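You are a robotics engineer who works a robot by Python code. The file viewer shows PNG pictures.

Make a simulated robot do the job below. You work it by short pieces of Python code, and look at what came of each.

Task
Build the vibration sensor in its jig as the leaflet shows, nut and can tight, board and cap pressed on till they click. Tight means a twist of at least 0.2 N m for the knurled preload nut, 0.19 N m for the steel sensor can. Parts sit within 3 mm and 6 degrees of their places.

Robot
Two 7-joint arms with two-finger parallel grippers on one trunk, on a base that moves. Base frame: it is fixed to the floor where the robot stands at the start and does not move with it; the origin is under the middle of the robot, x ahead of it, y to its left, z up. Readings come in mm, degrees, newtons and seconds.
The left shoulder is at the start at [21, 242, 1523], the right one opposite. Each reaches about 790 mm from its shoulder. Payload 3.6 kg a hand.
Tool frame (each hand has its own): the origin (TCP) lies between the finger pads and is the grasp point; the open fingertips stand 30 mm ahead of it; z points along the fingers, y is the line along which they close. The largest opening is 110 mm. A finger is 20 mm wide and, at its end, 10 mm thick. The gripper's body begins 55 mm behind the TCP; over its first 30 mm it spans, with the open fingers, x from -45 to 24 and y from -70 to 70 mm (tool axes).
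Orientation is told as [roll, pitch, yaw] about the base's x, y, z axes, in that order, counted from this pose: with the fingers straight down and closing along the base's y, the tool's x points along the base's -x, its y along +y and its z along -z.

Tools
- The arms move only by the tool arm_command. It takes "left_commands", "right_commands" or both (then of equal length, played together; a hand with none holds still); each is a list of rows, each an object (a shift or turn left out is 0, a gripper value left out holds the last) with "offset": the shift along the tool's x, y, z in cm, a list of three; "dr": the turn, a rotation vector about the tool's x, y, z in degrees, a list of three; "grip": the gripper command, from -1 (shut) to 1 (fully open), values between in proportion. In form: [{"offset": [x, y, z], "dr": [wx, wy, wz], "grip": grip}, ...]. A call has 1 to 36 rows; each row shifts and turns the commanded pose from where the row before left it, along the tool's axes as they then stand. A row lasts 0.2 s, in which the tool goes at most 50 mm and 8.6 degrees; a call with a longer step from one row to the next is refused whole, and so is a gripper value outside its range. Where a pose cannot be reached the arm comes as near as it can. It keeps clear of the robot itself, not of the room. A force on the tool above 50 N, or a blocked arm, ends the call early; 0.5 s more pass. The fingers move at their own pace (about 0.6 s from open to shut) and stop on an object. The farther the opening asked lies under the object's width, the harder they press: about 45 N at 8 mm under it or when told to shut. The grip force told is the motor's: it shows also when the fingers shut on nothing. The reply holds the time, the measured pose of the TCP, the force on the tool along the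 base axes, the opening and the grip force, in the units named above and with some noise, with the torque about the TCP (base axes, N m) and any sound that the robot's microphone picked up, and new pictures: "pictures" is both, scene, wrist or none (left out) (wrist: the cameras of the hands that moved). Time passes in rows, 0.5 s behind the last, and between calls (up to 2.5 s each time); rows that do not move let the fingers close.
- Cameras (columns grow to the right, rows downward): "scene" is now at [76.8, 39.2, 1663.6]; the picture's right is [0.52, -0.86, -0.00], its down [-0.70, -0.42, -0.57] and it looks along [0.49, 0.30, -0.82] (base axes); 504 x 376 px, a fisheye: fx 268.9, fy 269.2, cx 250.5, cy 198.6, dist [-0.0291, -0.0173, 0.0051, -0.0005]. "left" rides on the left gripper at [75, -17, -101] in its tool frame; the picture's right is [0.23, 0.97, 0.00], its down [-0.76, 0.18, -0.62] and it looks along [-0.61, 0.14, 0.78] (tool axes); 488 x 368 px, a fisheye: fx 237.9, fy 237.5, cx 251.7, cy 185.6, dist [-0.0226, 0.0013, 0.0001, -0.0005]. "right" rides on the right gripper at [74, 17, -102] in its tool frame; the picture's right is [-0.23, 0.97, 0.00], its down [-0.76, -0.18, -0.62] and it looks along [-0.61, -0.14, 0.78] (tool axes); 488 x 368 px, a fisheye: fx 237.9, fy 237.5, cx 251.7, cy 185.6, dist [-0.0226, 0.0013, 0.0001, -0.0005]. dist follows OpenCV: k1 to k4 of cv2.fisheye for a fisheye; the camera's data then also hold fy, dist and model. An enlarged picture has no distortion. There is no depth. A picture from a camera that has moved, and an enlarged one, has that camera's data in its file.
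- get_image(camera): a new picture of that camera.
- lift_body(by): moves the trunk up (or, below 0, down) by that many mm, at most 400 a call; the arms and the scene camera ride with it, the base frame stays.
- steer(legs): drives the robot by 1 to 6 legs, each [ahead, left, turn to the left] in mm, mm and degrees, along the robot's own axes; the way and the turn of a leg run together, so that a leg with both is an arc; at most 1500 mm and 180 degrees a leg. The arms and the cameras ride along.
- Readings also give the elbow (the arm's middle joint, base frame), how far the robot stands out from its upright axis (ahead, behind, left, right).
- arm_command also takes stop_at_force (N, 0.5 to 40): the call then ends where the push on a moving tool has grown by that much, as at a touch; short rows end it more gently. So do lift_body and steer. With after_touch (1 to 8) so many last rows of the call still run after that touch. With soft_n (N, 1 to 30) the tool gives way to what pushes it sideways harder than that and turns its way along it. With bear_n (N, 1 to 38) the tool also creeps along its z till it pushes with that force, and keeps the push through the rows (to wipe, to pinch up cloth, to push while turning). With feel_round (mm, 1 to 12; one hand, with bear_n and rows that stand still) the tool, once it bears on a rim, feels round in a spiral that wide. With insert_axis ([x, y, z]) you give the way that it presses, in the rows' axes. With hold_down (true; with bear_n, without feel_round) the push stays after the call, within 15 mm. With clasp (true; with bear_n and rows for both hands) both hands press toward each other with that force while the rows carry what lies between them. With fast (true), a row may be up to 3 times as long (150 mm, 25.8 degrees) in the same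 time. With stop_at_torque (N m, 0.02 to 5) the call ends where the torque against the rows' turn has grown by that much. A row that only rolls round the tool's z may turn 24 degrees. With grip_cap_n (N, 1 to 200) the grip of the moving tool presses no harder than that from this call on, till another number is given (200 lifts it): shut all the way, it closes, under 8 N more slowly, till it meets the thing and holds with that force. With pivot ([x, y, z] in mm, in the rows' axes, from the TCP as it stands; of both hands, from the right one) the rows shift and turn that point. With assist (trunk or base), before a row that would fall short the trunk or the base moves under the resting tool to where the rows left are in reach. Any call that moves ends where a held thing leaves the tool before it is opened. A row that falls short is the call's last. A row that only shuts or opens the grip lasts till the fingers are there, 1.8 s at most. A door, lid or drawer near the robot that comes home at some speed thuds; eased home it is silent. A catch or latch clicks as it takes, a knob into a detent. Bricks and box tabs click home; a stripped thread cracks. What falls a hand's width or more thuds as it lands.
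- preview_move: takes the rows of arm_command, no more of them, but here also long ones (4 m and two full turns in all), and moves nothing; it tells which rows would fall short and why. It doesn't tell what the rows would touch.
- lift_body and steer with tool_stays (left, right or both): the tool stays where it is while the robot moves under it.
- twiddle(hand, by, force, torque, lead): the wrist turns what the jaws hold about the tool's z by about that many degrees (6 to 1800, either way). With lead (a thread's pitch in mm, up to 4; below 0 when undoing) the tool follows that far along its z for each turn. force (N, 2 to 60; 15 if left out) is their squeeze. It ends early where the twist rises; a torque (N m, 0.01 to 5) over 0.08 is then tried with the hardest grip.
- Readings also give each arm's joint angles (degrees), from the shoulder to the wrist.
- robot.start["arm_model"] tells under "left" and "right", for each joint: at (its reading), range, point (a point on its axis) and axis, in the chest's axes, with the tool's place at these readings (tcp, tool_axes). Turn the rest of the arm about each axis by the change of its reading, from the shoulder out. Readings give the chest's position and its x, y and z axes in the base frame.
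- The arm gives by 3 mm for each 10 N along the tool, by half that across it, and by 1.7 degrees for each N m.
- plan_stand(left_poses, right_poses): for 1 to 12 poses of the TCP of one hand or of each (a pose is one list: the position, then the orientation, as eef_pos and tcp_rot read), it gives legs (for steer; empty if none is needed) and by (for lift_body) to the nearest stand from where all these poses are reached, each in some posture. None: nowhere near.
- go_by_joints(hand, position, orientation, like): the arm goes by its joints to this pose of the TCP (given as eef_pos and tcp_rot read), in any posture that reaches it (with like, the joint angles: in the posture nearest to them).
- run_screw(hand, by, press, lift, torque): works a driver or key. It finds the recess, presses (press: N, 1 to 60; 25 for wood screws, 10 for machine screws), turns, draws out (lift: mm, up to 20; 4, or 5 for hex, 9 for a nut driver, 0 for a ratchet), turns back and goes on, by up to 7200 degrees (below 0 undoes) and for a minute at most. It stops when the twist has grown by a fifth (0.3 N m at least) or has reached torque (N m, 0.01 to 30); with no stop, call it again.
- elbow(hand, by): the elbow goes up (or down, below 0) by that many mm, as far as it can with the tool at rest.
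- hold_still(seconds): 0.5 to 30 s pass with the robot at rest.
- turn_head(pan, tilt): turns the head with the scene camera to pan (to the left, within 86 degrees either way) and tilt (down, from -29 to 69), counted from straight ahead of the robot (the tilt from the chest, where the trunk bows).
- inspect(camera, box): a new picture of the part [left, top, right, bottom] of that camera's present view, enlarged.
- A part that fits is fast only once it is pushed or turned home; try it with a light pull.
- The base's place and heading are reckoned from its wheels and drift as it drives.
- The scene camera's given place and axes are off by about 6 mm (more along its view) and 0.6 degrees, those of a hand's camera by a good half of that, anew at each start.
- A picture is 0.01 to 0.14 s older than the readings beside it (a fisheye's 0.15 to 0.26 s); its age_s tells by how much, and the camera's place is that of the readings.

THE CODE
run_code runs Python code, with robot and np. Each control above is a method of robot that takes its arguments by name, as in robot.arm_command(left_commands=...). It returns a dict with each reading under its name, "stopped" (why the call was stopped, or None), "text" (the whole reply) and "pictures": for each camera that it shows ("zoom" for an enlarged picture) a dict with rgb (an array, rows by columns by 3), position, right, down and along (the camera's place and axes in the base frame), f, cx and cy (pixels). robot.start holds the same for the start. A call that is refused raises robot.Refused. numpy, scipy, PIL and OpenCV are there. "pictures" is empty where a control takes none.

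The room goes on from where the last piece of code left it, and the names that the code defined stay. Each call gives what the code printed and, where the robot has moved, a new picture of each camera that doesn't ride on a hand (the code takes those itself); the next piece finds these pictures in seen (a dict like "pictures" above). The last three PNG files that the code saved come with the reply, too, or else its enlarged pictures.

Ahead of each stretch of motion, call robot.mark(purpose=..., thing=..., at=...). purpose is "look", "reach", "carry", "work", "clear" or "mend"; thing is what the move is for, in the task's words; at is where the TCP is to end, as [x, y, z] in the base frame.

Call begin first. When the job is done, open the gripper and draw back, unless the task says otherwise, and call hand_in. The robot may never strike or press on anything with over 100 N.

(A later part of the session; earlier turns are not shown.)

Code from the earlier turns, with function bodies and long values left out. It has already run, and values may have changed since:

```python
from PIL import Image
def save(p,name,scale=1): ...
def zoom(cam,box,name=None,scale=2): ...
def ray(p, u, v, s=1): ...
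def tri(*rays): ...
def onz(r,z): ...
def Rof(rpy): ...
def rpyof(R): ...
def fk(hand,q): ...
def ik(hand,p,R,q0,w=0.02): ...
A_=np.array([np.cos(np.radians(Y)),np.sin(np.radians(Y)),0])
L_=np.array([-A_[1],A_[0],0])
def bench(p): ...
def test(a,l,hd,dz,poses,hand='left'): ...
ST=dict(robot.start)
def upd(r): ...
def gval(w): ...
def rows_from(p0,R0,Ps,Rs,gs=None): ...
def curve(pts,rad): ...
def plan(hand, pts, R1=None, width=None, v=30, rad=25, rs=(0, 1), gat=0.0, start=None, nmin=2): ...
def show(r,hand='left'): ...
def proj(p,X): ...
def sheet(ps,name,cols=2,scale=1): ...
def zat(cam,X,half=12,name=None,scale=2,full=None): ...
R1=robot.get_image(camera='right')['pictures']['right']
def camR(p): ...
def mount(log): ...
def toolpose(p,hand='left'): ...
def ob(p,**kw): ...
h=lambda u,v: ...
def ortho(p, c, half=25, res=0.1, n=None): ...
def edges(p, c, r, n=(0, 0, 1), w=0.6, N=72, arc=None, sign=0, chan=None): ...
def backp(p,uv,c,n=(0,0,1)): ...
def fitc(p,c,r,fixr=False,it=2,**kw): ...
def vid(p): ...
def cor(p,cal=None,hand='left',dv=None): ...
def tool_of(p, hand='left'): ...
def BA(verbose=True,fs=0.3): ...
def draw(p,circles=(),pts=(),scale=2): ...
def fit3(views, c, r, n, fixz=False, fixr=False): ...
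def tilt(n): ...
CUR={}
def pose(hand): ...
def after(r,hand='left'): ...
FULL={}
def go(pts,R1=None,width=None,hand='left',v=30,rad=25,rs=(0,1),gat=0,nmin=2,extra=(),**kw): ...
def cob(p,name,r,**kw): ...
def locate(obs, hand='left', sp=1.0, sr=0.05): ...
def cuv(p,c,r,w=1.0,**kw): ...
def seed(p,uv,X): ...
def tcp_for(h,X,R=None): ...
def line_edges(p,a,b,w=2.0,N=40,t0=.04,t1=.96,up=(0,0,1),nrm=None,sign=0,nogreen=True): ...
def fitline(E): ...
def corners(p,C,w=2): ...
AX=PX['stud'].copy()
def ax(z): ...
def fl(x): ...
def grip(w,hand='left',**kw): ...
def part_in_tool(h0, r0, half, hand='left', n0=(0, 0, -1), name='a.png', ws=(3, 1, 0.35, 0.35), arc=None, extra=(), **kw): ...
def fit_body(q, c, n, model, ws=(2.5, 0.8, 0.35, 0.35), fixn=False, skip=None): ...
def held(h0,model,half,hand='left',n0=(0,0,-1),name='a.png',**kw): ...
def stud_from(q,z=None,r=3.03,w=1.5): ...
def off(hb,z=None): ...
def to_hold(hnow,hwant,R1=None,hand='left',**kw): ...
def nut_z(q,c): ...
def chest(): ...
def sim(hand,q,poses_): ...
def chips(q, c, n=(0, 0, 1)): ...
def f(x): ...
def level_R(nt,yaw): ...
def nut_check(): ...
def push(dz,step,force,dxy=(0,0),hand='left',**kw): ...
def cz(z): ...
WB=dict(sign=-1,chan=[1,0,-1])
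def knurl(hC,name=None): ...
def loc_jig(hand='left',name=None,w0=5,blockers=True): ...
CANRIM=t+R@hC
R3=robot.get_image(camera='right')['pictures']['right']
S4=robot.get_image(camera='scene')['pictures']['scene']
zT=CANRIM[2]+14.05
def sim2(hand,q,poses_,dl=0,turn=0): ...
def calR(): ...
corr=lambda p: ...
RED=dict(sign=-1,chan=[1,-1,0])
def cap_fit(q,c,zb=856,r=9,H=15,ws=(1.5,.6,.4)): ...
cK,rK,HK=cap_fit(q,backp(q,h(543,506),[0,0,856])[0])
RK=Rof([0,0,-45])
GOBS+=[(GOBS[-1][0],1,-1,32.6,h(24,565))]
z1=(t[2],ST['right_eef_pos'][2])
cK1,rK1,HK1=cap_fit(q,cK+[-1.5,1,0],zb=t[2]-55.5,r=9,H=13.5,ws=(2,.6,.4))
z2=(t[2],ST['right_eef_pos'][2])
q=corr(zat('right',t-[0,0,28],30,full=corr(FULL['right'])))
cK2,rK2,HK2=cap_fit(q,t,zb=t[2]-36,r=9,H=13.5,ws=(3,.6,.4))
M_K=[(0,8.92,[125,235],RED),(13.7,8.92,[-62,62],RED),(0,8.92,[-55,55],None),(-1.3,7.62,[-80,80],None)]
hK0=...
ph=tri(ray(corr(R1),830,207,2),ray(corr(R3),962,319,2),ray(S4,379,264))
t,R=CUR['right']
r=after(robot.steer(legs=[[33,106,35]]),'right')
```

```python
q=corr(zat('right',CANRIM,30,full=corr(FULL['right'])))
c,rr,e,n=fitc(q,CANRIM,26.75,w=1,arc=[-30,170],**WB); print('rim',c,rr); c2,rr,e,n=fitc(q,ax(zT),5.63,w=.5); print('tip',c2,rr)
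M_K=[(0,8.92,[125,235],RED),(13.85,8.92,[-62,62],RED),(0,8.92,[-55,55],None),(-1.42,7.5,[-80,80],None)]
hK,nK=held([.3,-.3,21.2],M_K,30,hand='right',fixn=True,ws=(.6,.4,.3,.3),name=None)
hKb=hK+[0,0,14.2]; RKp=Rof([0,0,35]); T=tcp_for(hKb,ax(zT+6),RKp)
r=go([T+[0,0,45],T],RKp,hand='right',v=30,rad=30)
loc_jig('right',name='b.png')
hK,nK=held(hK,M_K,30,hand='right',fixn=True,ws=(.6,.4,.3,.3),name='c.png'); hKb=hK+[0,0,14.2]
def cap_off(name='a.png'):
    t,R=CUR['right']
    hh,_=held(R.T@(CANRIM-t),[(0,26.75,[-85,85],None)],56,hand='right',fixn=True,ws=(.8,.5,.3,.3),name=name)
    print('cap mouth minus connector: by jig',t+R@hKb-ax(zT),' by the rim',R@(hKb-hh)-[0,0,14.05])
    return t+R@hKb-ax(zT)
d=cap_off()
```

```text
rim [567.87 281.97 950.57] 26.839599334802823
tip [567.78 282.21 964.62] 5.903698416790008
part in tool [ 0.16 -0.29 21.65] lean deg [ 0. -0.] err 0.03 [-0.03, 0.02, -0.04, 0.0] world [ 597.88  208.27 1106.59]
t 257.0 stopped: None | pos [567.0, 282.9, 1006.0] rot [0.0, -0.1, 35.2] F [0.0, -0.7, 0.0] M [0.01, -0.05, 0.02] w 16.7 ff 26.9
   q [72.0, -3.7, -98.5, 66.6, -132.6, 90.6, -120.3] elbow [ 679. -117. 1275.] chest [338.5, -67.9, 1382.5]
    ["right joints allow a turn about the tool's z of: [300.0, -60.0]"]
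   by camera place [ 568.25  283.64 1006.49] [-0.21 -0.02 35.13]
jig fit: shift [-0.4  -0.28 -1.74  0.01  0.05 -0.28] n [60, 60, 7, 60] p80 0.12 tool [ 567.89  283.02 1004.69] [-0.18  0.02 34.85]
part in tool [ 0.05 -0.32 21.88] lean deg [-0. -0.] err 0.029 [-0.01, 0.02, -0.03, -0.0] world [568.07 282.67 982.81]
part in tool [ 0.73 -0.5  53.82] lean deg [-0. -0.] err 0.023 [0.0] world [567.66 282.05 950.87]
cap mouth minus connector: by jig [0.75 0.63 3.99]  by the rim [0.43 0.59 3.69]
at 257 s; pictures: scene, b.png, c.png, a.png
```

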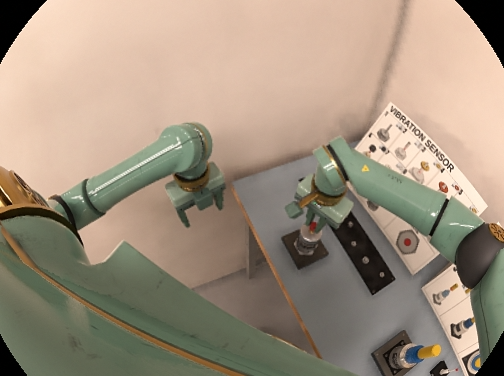

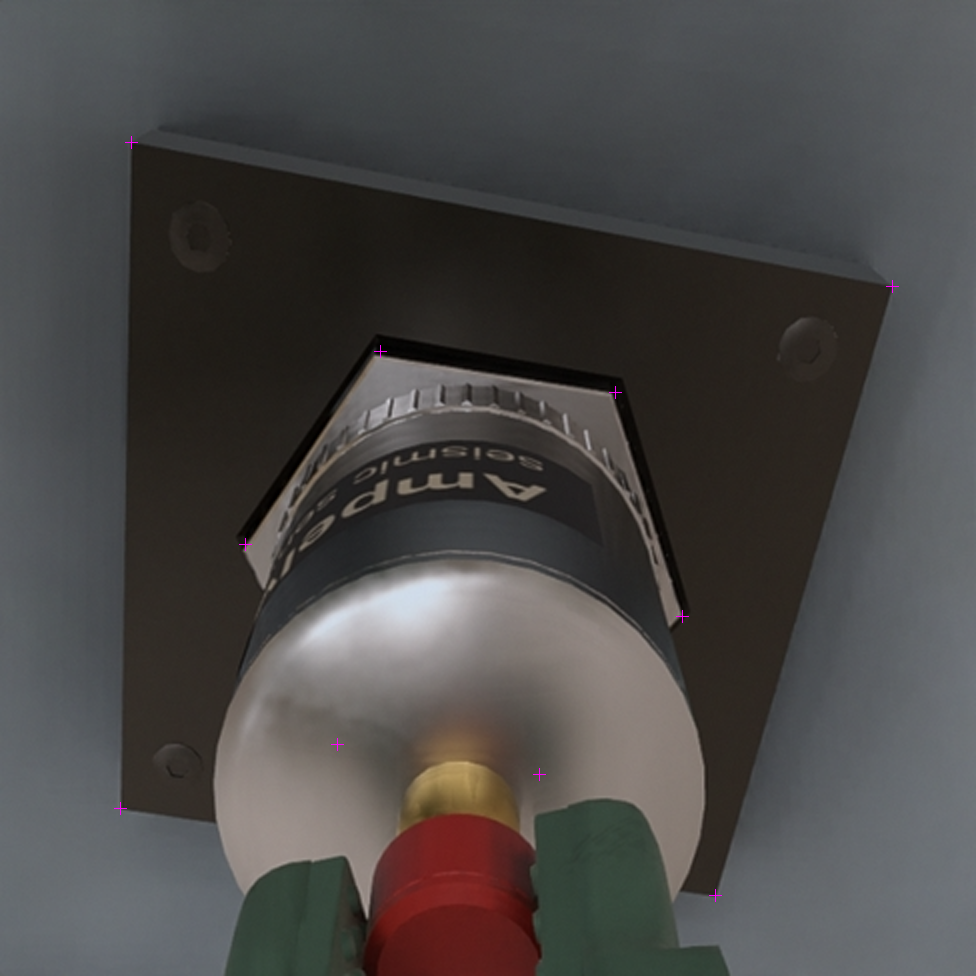

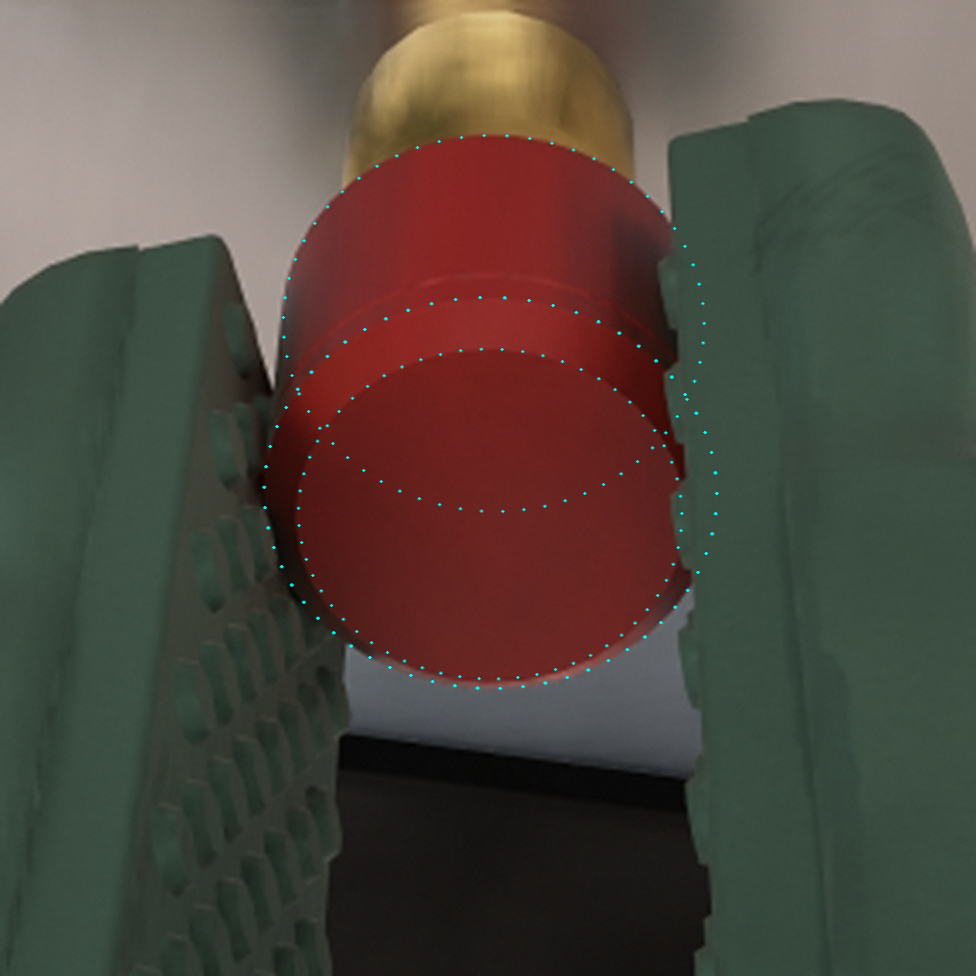

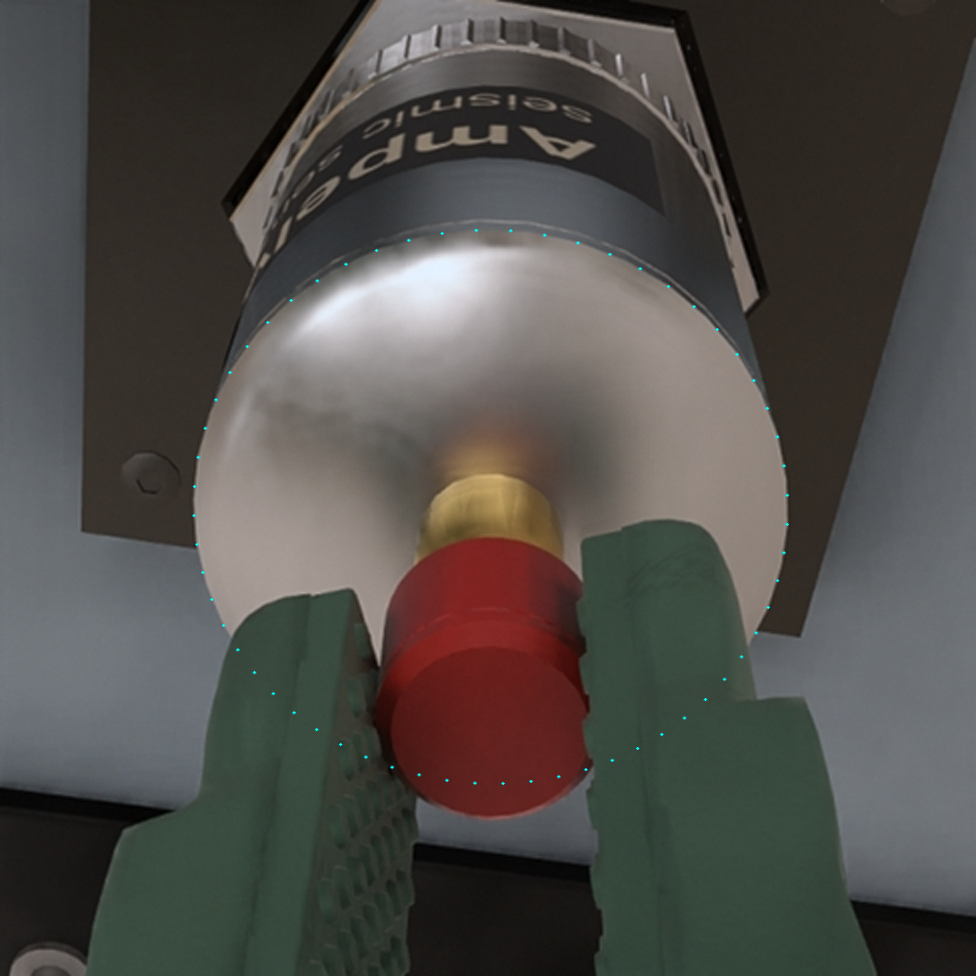

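```python
Lp=robot.get_image(camera='left')['pictures']['left']; tl,Rl=toolpose(Lp); print(Rl.T@(ax(zT)-tl),proj(cor(Lp),ax(zT)))
save(draw(cor(Lp),pts=[ax(zT)]),'b.png')
Zs=zat('scene',ax(zT),12); 
Image.fromarray(Zs['rgb'].astype(np.uint8)).crop((130,130,380,380)).resize((1000,1000),Image.BICUBIC).save('a.png')
```

```text
[-158.89  202.08   59.66] [[364.63 263.11]]
at 257 s; pictures: b.png, a.png
```

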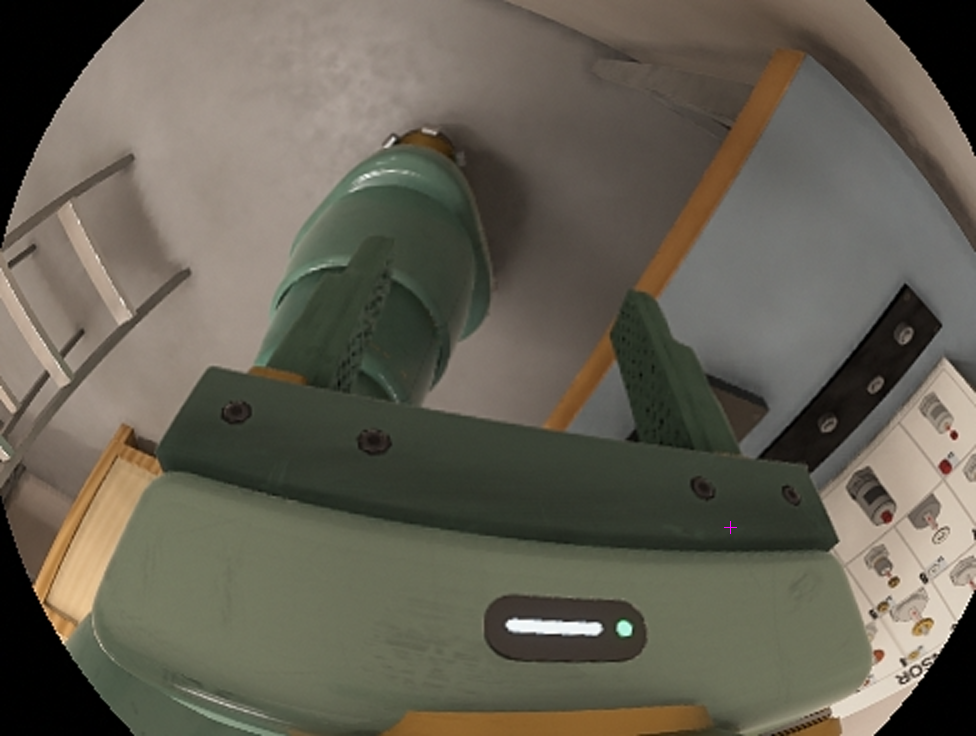

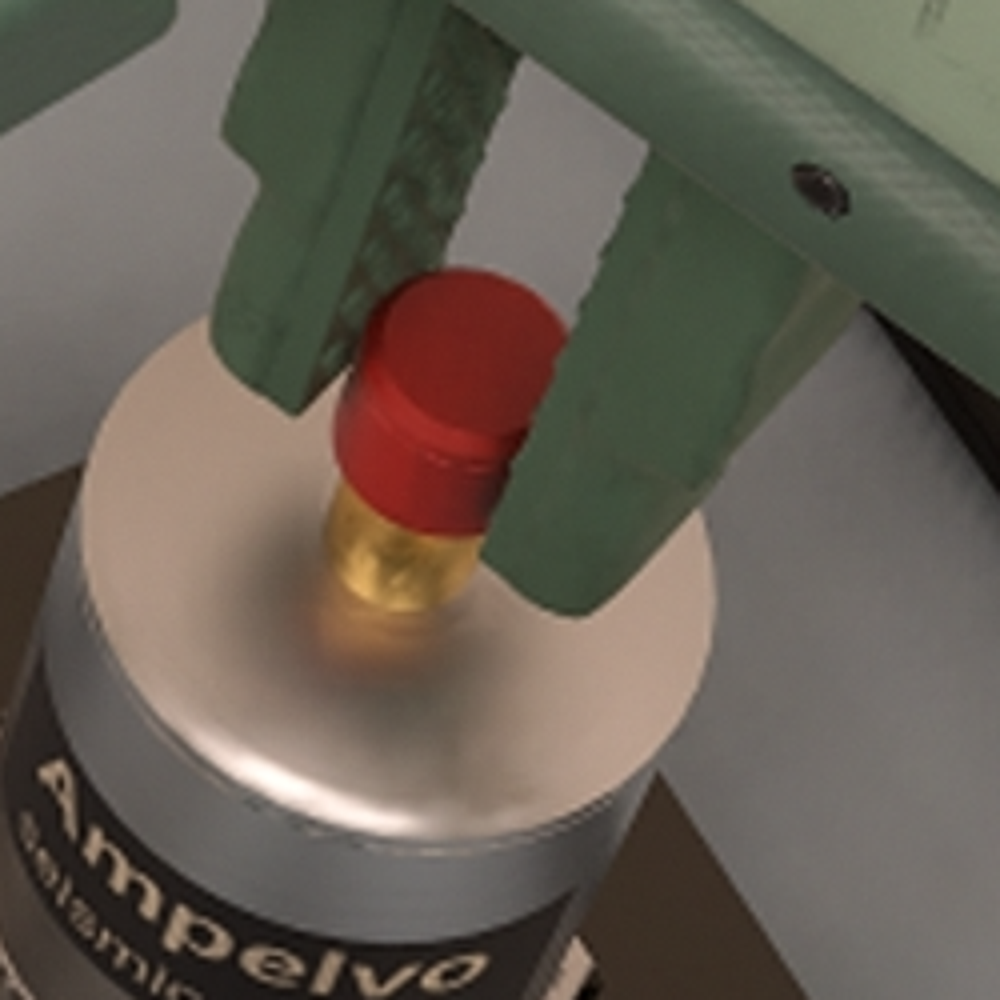

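```python
RIM=np.array([567.66,282.05,950.8])
q=dict(Zs); c0=backp(q,[130+400/4-.5,130+562/4-.5],RIM)[0]
c,rr,e,n=fitc(q,c0,26.75,w=1.2,it=3,**WB); print(c,rr,e)
q['position']=q['position']+(RIM-c)
t,R=CUR['right']; cam=corr(FULL['right'])['position']; K=t+R@hK; u=(K-cam)/np.linalg.norm(K-cam)
d=q['position']-K; az=np.degrees(np.arctan2(d[1],d[0]))
E0=edges(q,K-[0,0,13.85],8.95,w=1.2,arc=[az-88,az+25],N=120,sign=1,chan=[0,1,0]); E1=edges(q,K,8.95,w=1.2,arc=[az+140,az+200],N=120,sign=1,chan=[0,1,0])
for s_ in(-3,-2,-1,0,1,2,3):
    Kk=K+s_*u; rad=8.92*(1+s_/np.linalg.norm(K-cam))
    r0=np.linalg.norm(backp(q,E0,Kk-[0,0,13.85])-(Kk-[0,0,13.85]),axis=1)-rad; r1=np.linalg.norm(backp(q,E1,Kk)-Kk,axis=1)-rad
    print(s_,(Kk-RIM)[:2],round(rad,2),'side',r0[:8].mean().round(2),'near',r0[-16:].mean().round(2),'far',r1.mean().round(2))
```

```text
[563.03 283.63 950.8 ] 26.832614802454756 0.048703732108482
-3 [-1.05  0.09] 8.74 side -0.6 near 0.43 far -0.19
-2 [-0.56  0.27] 8.8 side -0.4 near 0.28 far -0.22
-1 [-0.08  0.45] 8.86 side -0.2 near 0.14 far -0.23
0 [0.41 0.62] 8.92 side 0.01 near 0.0 far -0.24
1 [0.89 0.8 ] 8.98 side 0.21 near -0.13 far -0.24
2 [1.38 0.98] 9.04 side 0.42 near -0.24 far -0.23
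3 [1.86 1.16] 9.1 side 0.63 near -0.36 far -0.21
at 257 s; pictures: none, as the robot has not moved
```

```python
AX[:2]=RIM[:2]; CANRIM=RIM.copy(); zT=RIM[2]+14.05
t,R=CUR['right']
r=go([tcp_for(hKb,ax(zT+1.2),R)],R,hand='right',v=2)
loc_jig('right'); d=cap_off(None)
assert np.hypot(*d[:2])<0.9
robot.mark(purpose='work',thing='cap',at=fl(tcp_for(hKb,ax(zT-12.5),R)))
t,R=CUR['right']; P=[t+[-d[0],-d[1],-0.3]]+[t+[-d[0],-d[1],-0.3-k] for k in range(1,20)]
r=after(robot.arm_command(right_commands=rows_from(t,R,P,[R]*len(P)),stop_at_force=11),'right')
loc_jig('right'); hK,nK=held(hK,M_K,30,hand='right',fixn=True,ws=(.9,.4,.3,.3),name='c.png'); hKb=hK+[0,0,14.2]; d=cap_off()
```

```text
t 257.7 stopped: None | pos [567.0, 284.0, 1005.1] rot [0.0, -0.1, 35.2] F [-0.3, 0.0, -0.3] M [-0.03, 0.02, 0.01] w 16.7 ff 26.3
   q [70.6, -3.6, -97.0, 66.2, -134.8, 91.7, -121.3] elbow [ 679. -120. 1268.] chest [338.5, -68.1, 1383.0]
    ["right joints allow a turn about the tool's z of: [300.0, -60.0]"]
   by camera place [ 567.45  284.15 1005.23] [-0.06 -0.24 35.27]
jig fit: shift [-1.06 -0.21 -1.08 -0.    0.08 -0.31] n [60, 60, 6, 60] p80 0.16 tool [ 566.39  283.55 1004.05] [-0.01 -0.17 34.95]
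part in tool [ 0.38 -2.03 52.83] lean deg [0. 0.] err 0.02 [0.0] world [567.38 281.75 951.22]
cap mouth minus connector: by jig [-1.03  1.27  3.12]  by the rim [-0.75  1.57  2.7 ]
Traceback (most recent call last):
  File "code94", line 6, in <module>
    assert np.hypot(*d[:2])<0.9
           ^^^^^^^^^^^^^^^^^^^^
AssertionError
at 258 s; pictures: scene, 529_zoom.png, 530_zoom.png
```

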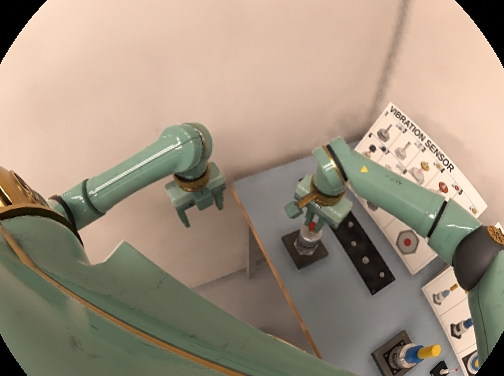

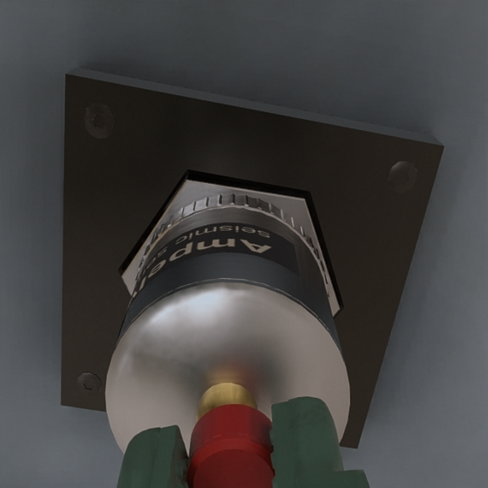

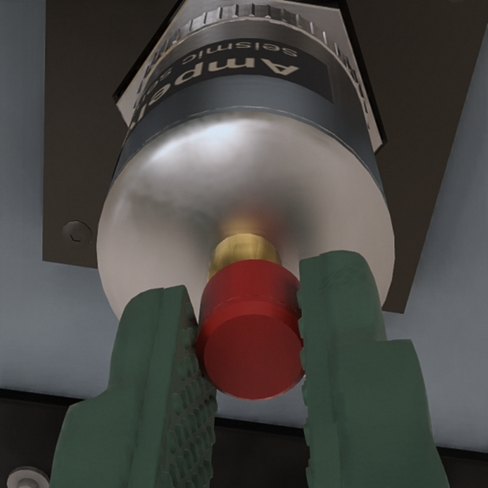

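```python
def cap_off(name='a.png'):
    t,R=CUR['right']
    hh,_=held(R.T@(CANRIM-t),[(0,26.75,[-85,85],None)],56,hand='right',fixn=True,ws=(.8,.5,.3,.3),name=name)
    a,b=t+R@hKb-ax(zT),R@(hKb-hh)-[0,0,14.05]; print('cap mouth minus connector: by jig',a,' by the rim',b)
    return .25*a+.75*b
t,R=CUR['right']
r=go([t+[0.8,-1.5,-1.3]],R,hand='right',v=2)
loc_jig('right'); d=cap_off()
```

```text
t 258.5 stopped: None | pos [567.1, 282.8, 1002.2] rot [0.0, -0.1, 35.2] F [-0.6, 0.1, -0.7] M [-0.02, -0.03, -0.01] w 16.7 ff 26.8
   q [70.5, -3.5, -97.1, 66.4, -134.9, 91.5, -121.0] elbow [ 679. -120. 1268.] chest [338.5, -67.9, 1383.0]
    ["right joints allow a turn about the tool's z of: [300.0, -60.0]"]
   by camera place [ 566.81  282.55 1003.17] [-0.01 -0.21 35.16]
jig fit: shift [ 0.21 -0.1  -1.88 -0.    0.02 -0.3 ] n [60, 60, 5, 60] p80 0.14 tool [ 567.12  282.08 1001.26] [ 0.   -0.19 34.86]
part in tool [ 0.02 -0.55 50.2 ] lean deg [-0. -0.] err 0.023 [-0.0] world [567.55 281.71 951.06]
cap mouth minus connector: by jig [-0.31 -0.19  0.33]  by the rim [-0.2   0.15  0.07]
at 258 s; pictures: scene, a.png
```

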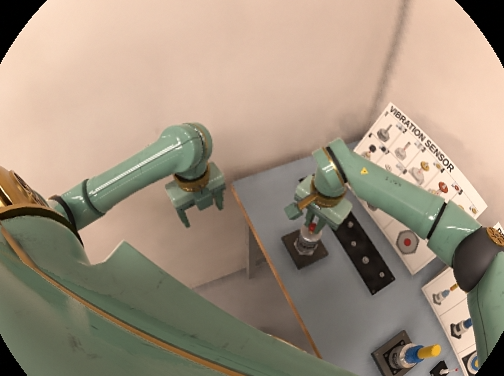

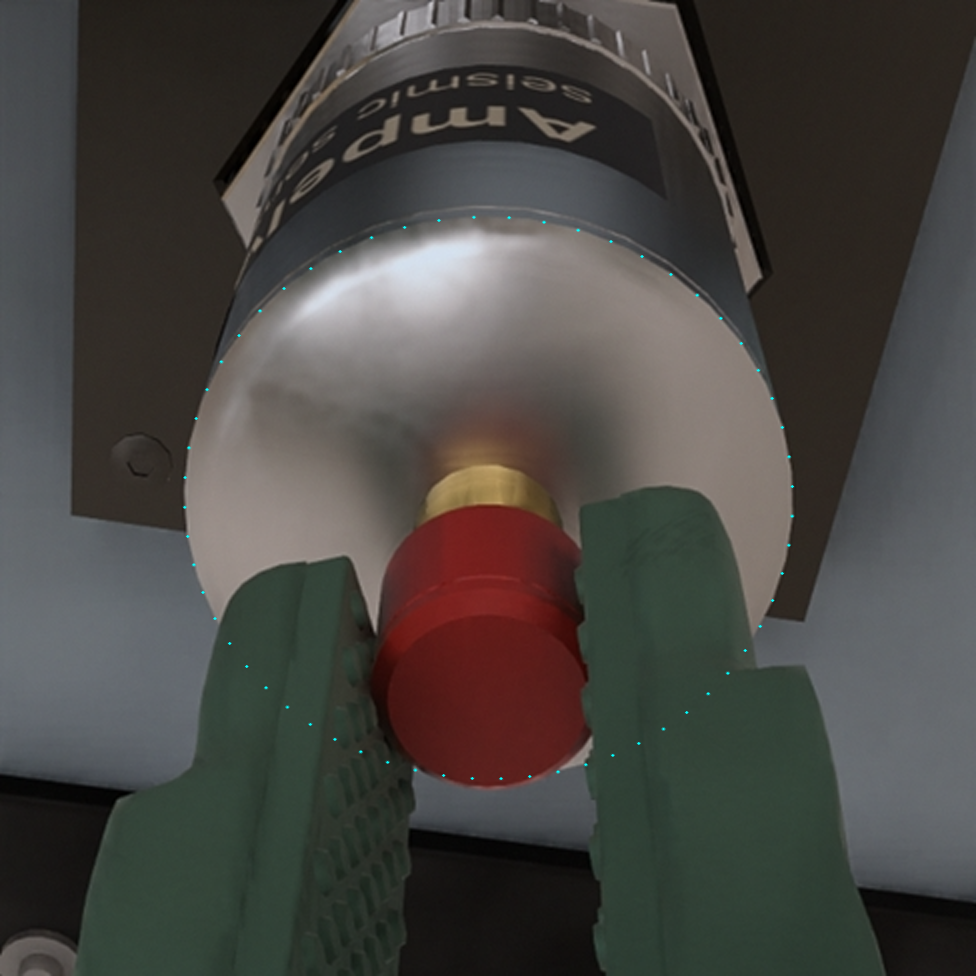

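```python
robot.mark(purpose='work',thing='cap',at=fl(tcp_for(hKb,ax(zT-12.5),CUR['right'][1])))
push(18,1.2,11,dxy=(0.2,0),hand='right')
loc_jig('right'); hK,nK=held(hK,M_K,30,hand='right',fixn=True,ws=(.9,.4,.3,.3),name='c.png'); hKb=hK+[0,0,14.2]; d=cap_off()
```

```text
t 262.2 stopped: stopped in row 15 (right hand): the force on the tool changed by as much as was asked; the commanded pose now lies on the row's line, as far along as the tool got | pos [568.0, 283.6, 990.0] rot [0.1, -0.3, 35.3] F [0.5, -0.8, 2.2] M [0.0, 0.0, -0.03] w 16.7 ff 26.9
   q [69.2, -4.0, -97.6, 64.5, -135.0, 89.7, -121.2] elbow [ 673. -121. 1258.] chest [338.4, -68.3, 1383.0]
    ["right joints allow a turn about the tool's z of: [300.0, -60.0]", 'heard: snap', "stopped in row 15 (right hand): the force on the tool changed by as much as was asked; the commanded pose now lies on the row's line, as far along as the tool got"]
   by camera place [567.74 282.87 989.97] [-0.02 -0.36 35.15]
jig fit: shift [-0.23 -0.23 -1.37  0.02  0.05 -0.28] n [60, 48, 5, 60] p80 0.14 tool [567.55 282.33 988.55] [ 0.02 -0.33 34.87]
part in tool [ 0.13 -0.3  21.84] lean deg [-0. -0.] err 0.031 [-0.02, 0.14, -0.02, 0.01] world [567.72 282.08 966.72]
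part in tool [ 0.55 -0.28 37.33] lean deg [-0. -0.] err 0.022 [-0.0] world [567.43 281.92 951.22]
cap mouth minus connector: by jig [  0.12   0.08 -12.33]  by the rim [  0.35   0.22 -12.75]
at 262 s; pictures: scene, c.png, a.png
```

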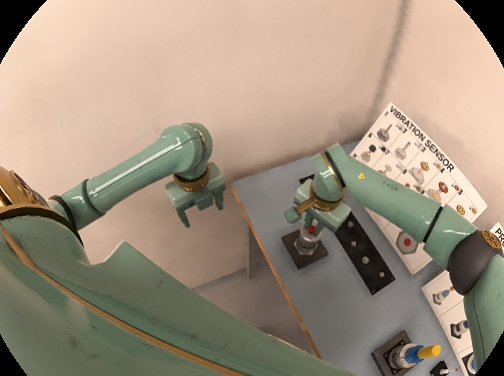

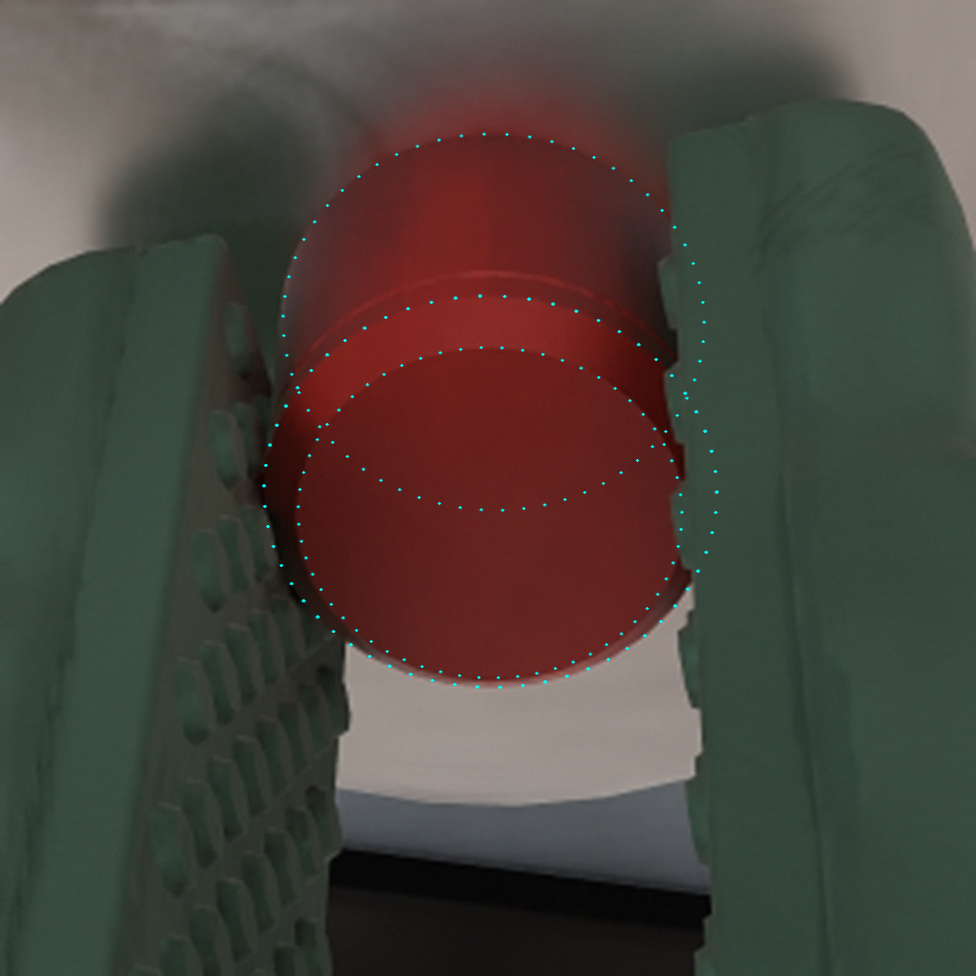

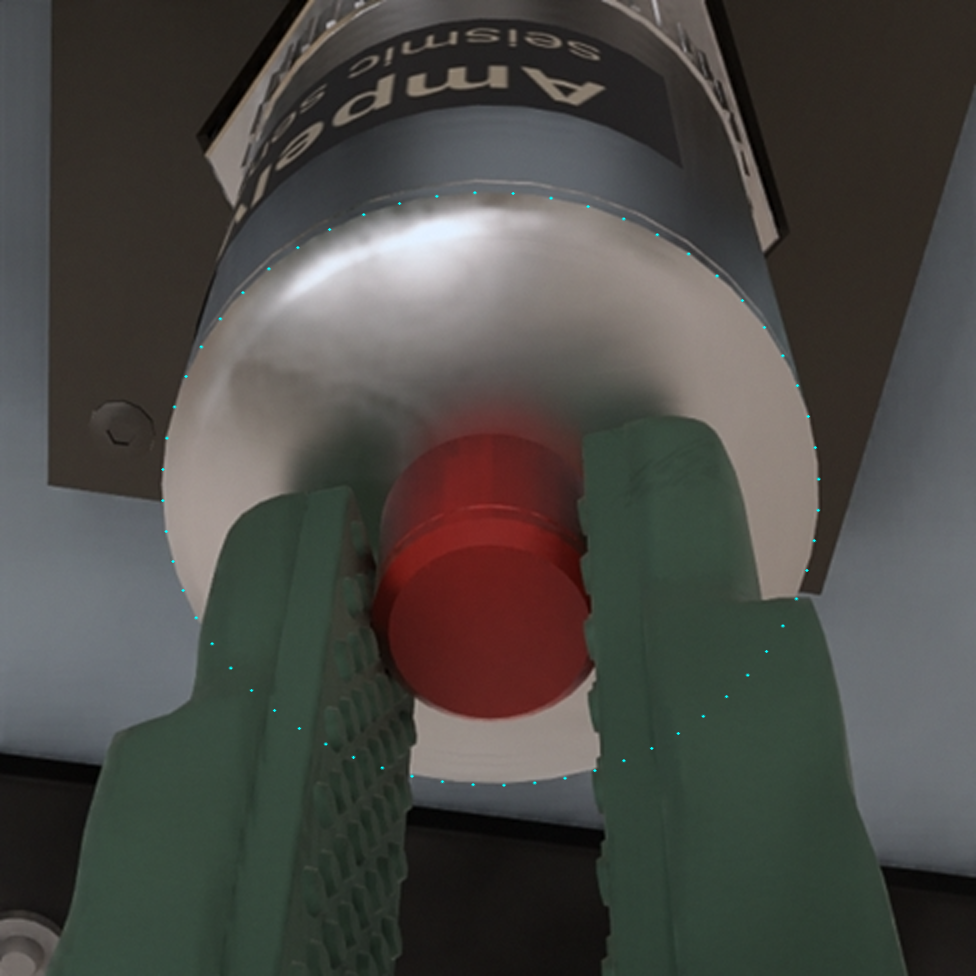

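```python
r=push(-4,0.5,4.5,hand='right')
loc_jig('right'); d=cap_off(None)
assert r['stopped'] and d[2]<-11.5
robot.mark(purpose='clear',thing='cap',at=fl(ax(1095)-45*L_))
t,R=CUR['right']
rows=[{'grip':gval(70)},{'grip':gval(70)}]+plan('right',[t+[0,0,65],ax(1095)-45*L_],R,v=28,rad=30)
assert 'every row' in robot.preview_move(right_commands=rows)['text']
r=after(robot.arm_command(right_commands=rows,grip_cap_n=200),'right')
loc_jig('right',name='b.png'); t,R=CUR['right']
hh,nn=held(R.T@(CANRIM-t),[(0,26.75,'all',None)],40,hand='right',ws=(.9,.5,.3,.3),name=None); print('can rim',t+R@hh,tilt(R@nn))
q=corr(zat('right',ax(966),20,full=corr(FULL['right']))); print('cap top edge',fitc(q,ax(966.7),8.92,fixr=True,w=.8,arc=[-30,140],**RED)[0])
Zs=zat('scene',ax(915),12,'a.png'); save(FULL['right'],'c.png',2)
```

```text
t 263.8 stopped: stopped in row 6 (right hand): the force on the tool changed by as much as was asked; the commanded pose now lies on the row's line, as far along as the tool got | pos [568.0, 283.4, 990.1] rot [0.2, -0.4, 35.3] F [0.9, 1.7, -2.4] M [0.04, -0.05, -0.01] w 16.7 ff 26.3
   q [69.2, -3.9, -97.7, 64.9, -135.1, 89.7, -120.8] elbow [ 674. -119. 1262.] chest [338.8, -67.6, 1383.0]
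    ["right joints allow a turn about the tool's z of: [300.0, -60.0]", "stopped in row 6 (right hand): the force on the tool changed by as much as was asked; the commanded pose now lies on the row's line, as far along as the tool got"]
   by camera place [567.62 282.7  990.07] [ 0.01 -0.44 35.15]
jig fit: shift [-0.2  -0.14 -1.34  0.02  0.04 -0.28] n [60, 48, 5, 60] p80 0.13 tool [567.48 282.25 988.68] [ 0.05 -0.42 34.87]
part in tool [ 0.56 -0.26 37.31] lean deg [-0.  0.] err 0.024 [-0.0] world [567.37 281.9  951.37]
cap mouth minus connector: by jig [  0.08   0.05 -12.21]  by the rim [  0.37   0.2  -12.77]
t 266.4 stopped: None | pos [578.1, 239.4, 1096.8] rot [0.2, -0.3, 35.2] F [-0.3, -0.2, -0.6] M [-0.02, -0.02, -0.02] w 69.4 ff 0.1
   q [80.8, 7.6, -94.5, 90.1, -132.5, 101.4, -115.1] elbow [ 728. -159. 1322.] chest [338.7, -68.2, 1383.0]
    ["right joints allow a turn about the tool's z of: [300.0, -60.0]"]
   by camera place [ 579.04  238.14 1097.05] [ 0.02 -0.27 35.22]
jig fit: shift [-0.64  0.33 -1.65  0.06  0.13 -0.32] n [60, 29, 21, 60] p80 0.16 tool [ 578.32  238.19 1095.26] [ 0.14 -0.2  34.9 ]
part in tool [-15.54  41.41 143.88] lean deg [-0.5   0.11] err 0.028 [-0.0] world [567.58 281.64 951.54]
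can rim [567.58 281.64 951.54] (0.3, 28.3)
cap top edge [567.87 281.91 966.7 ]
at 266 s; pictures: scene, b.png, a.png, c.png
```

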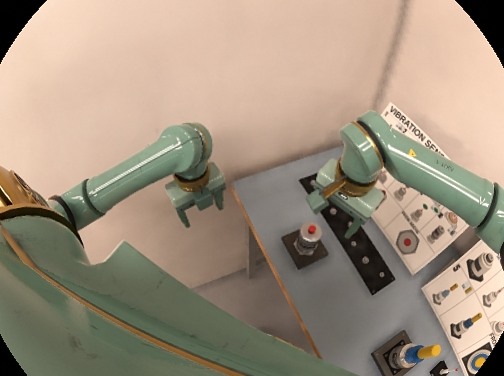

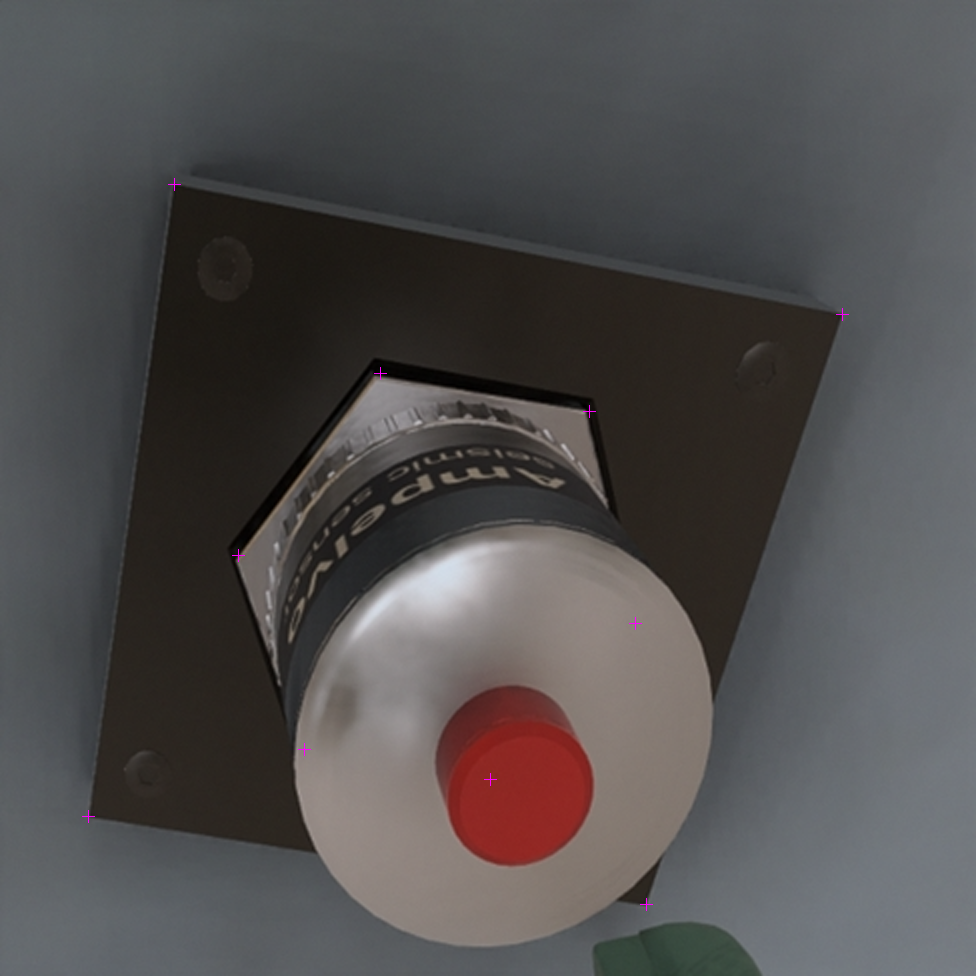

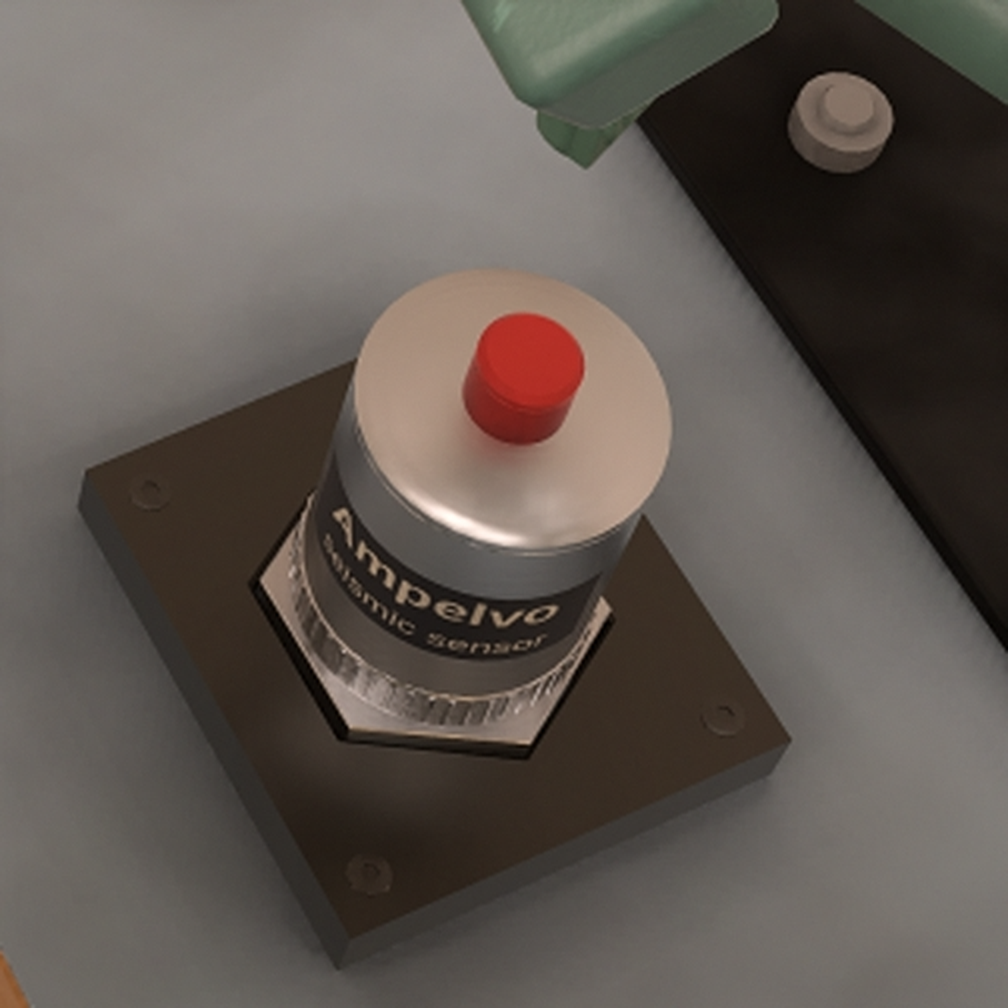

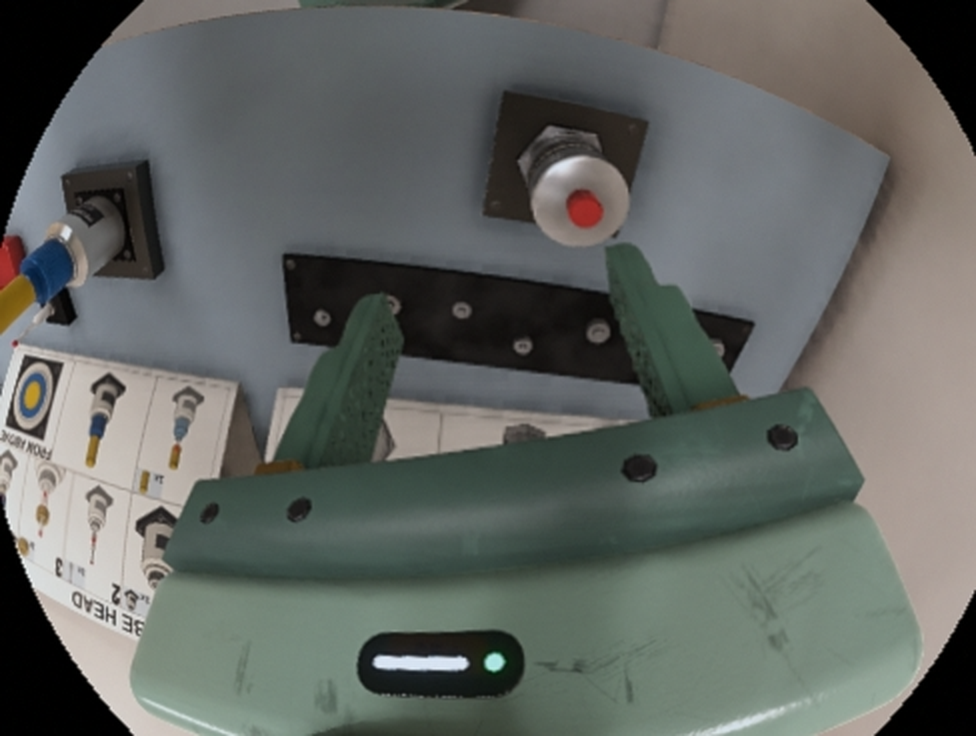

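Request:
hand_in()

```text
Handed in.
```

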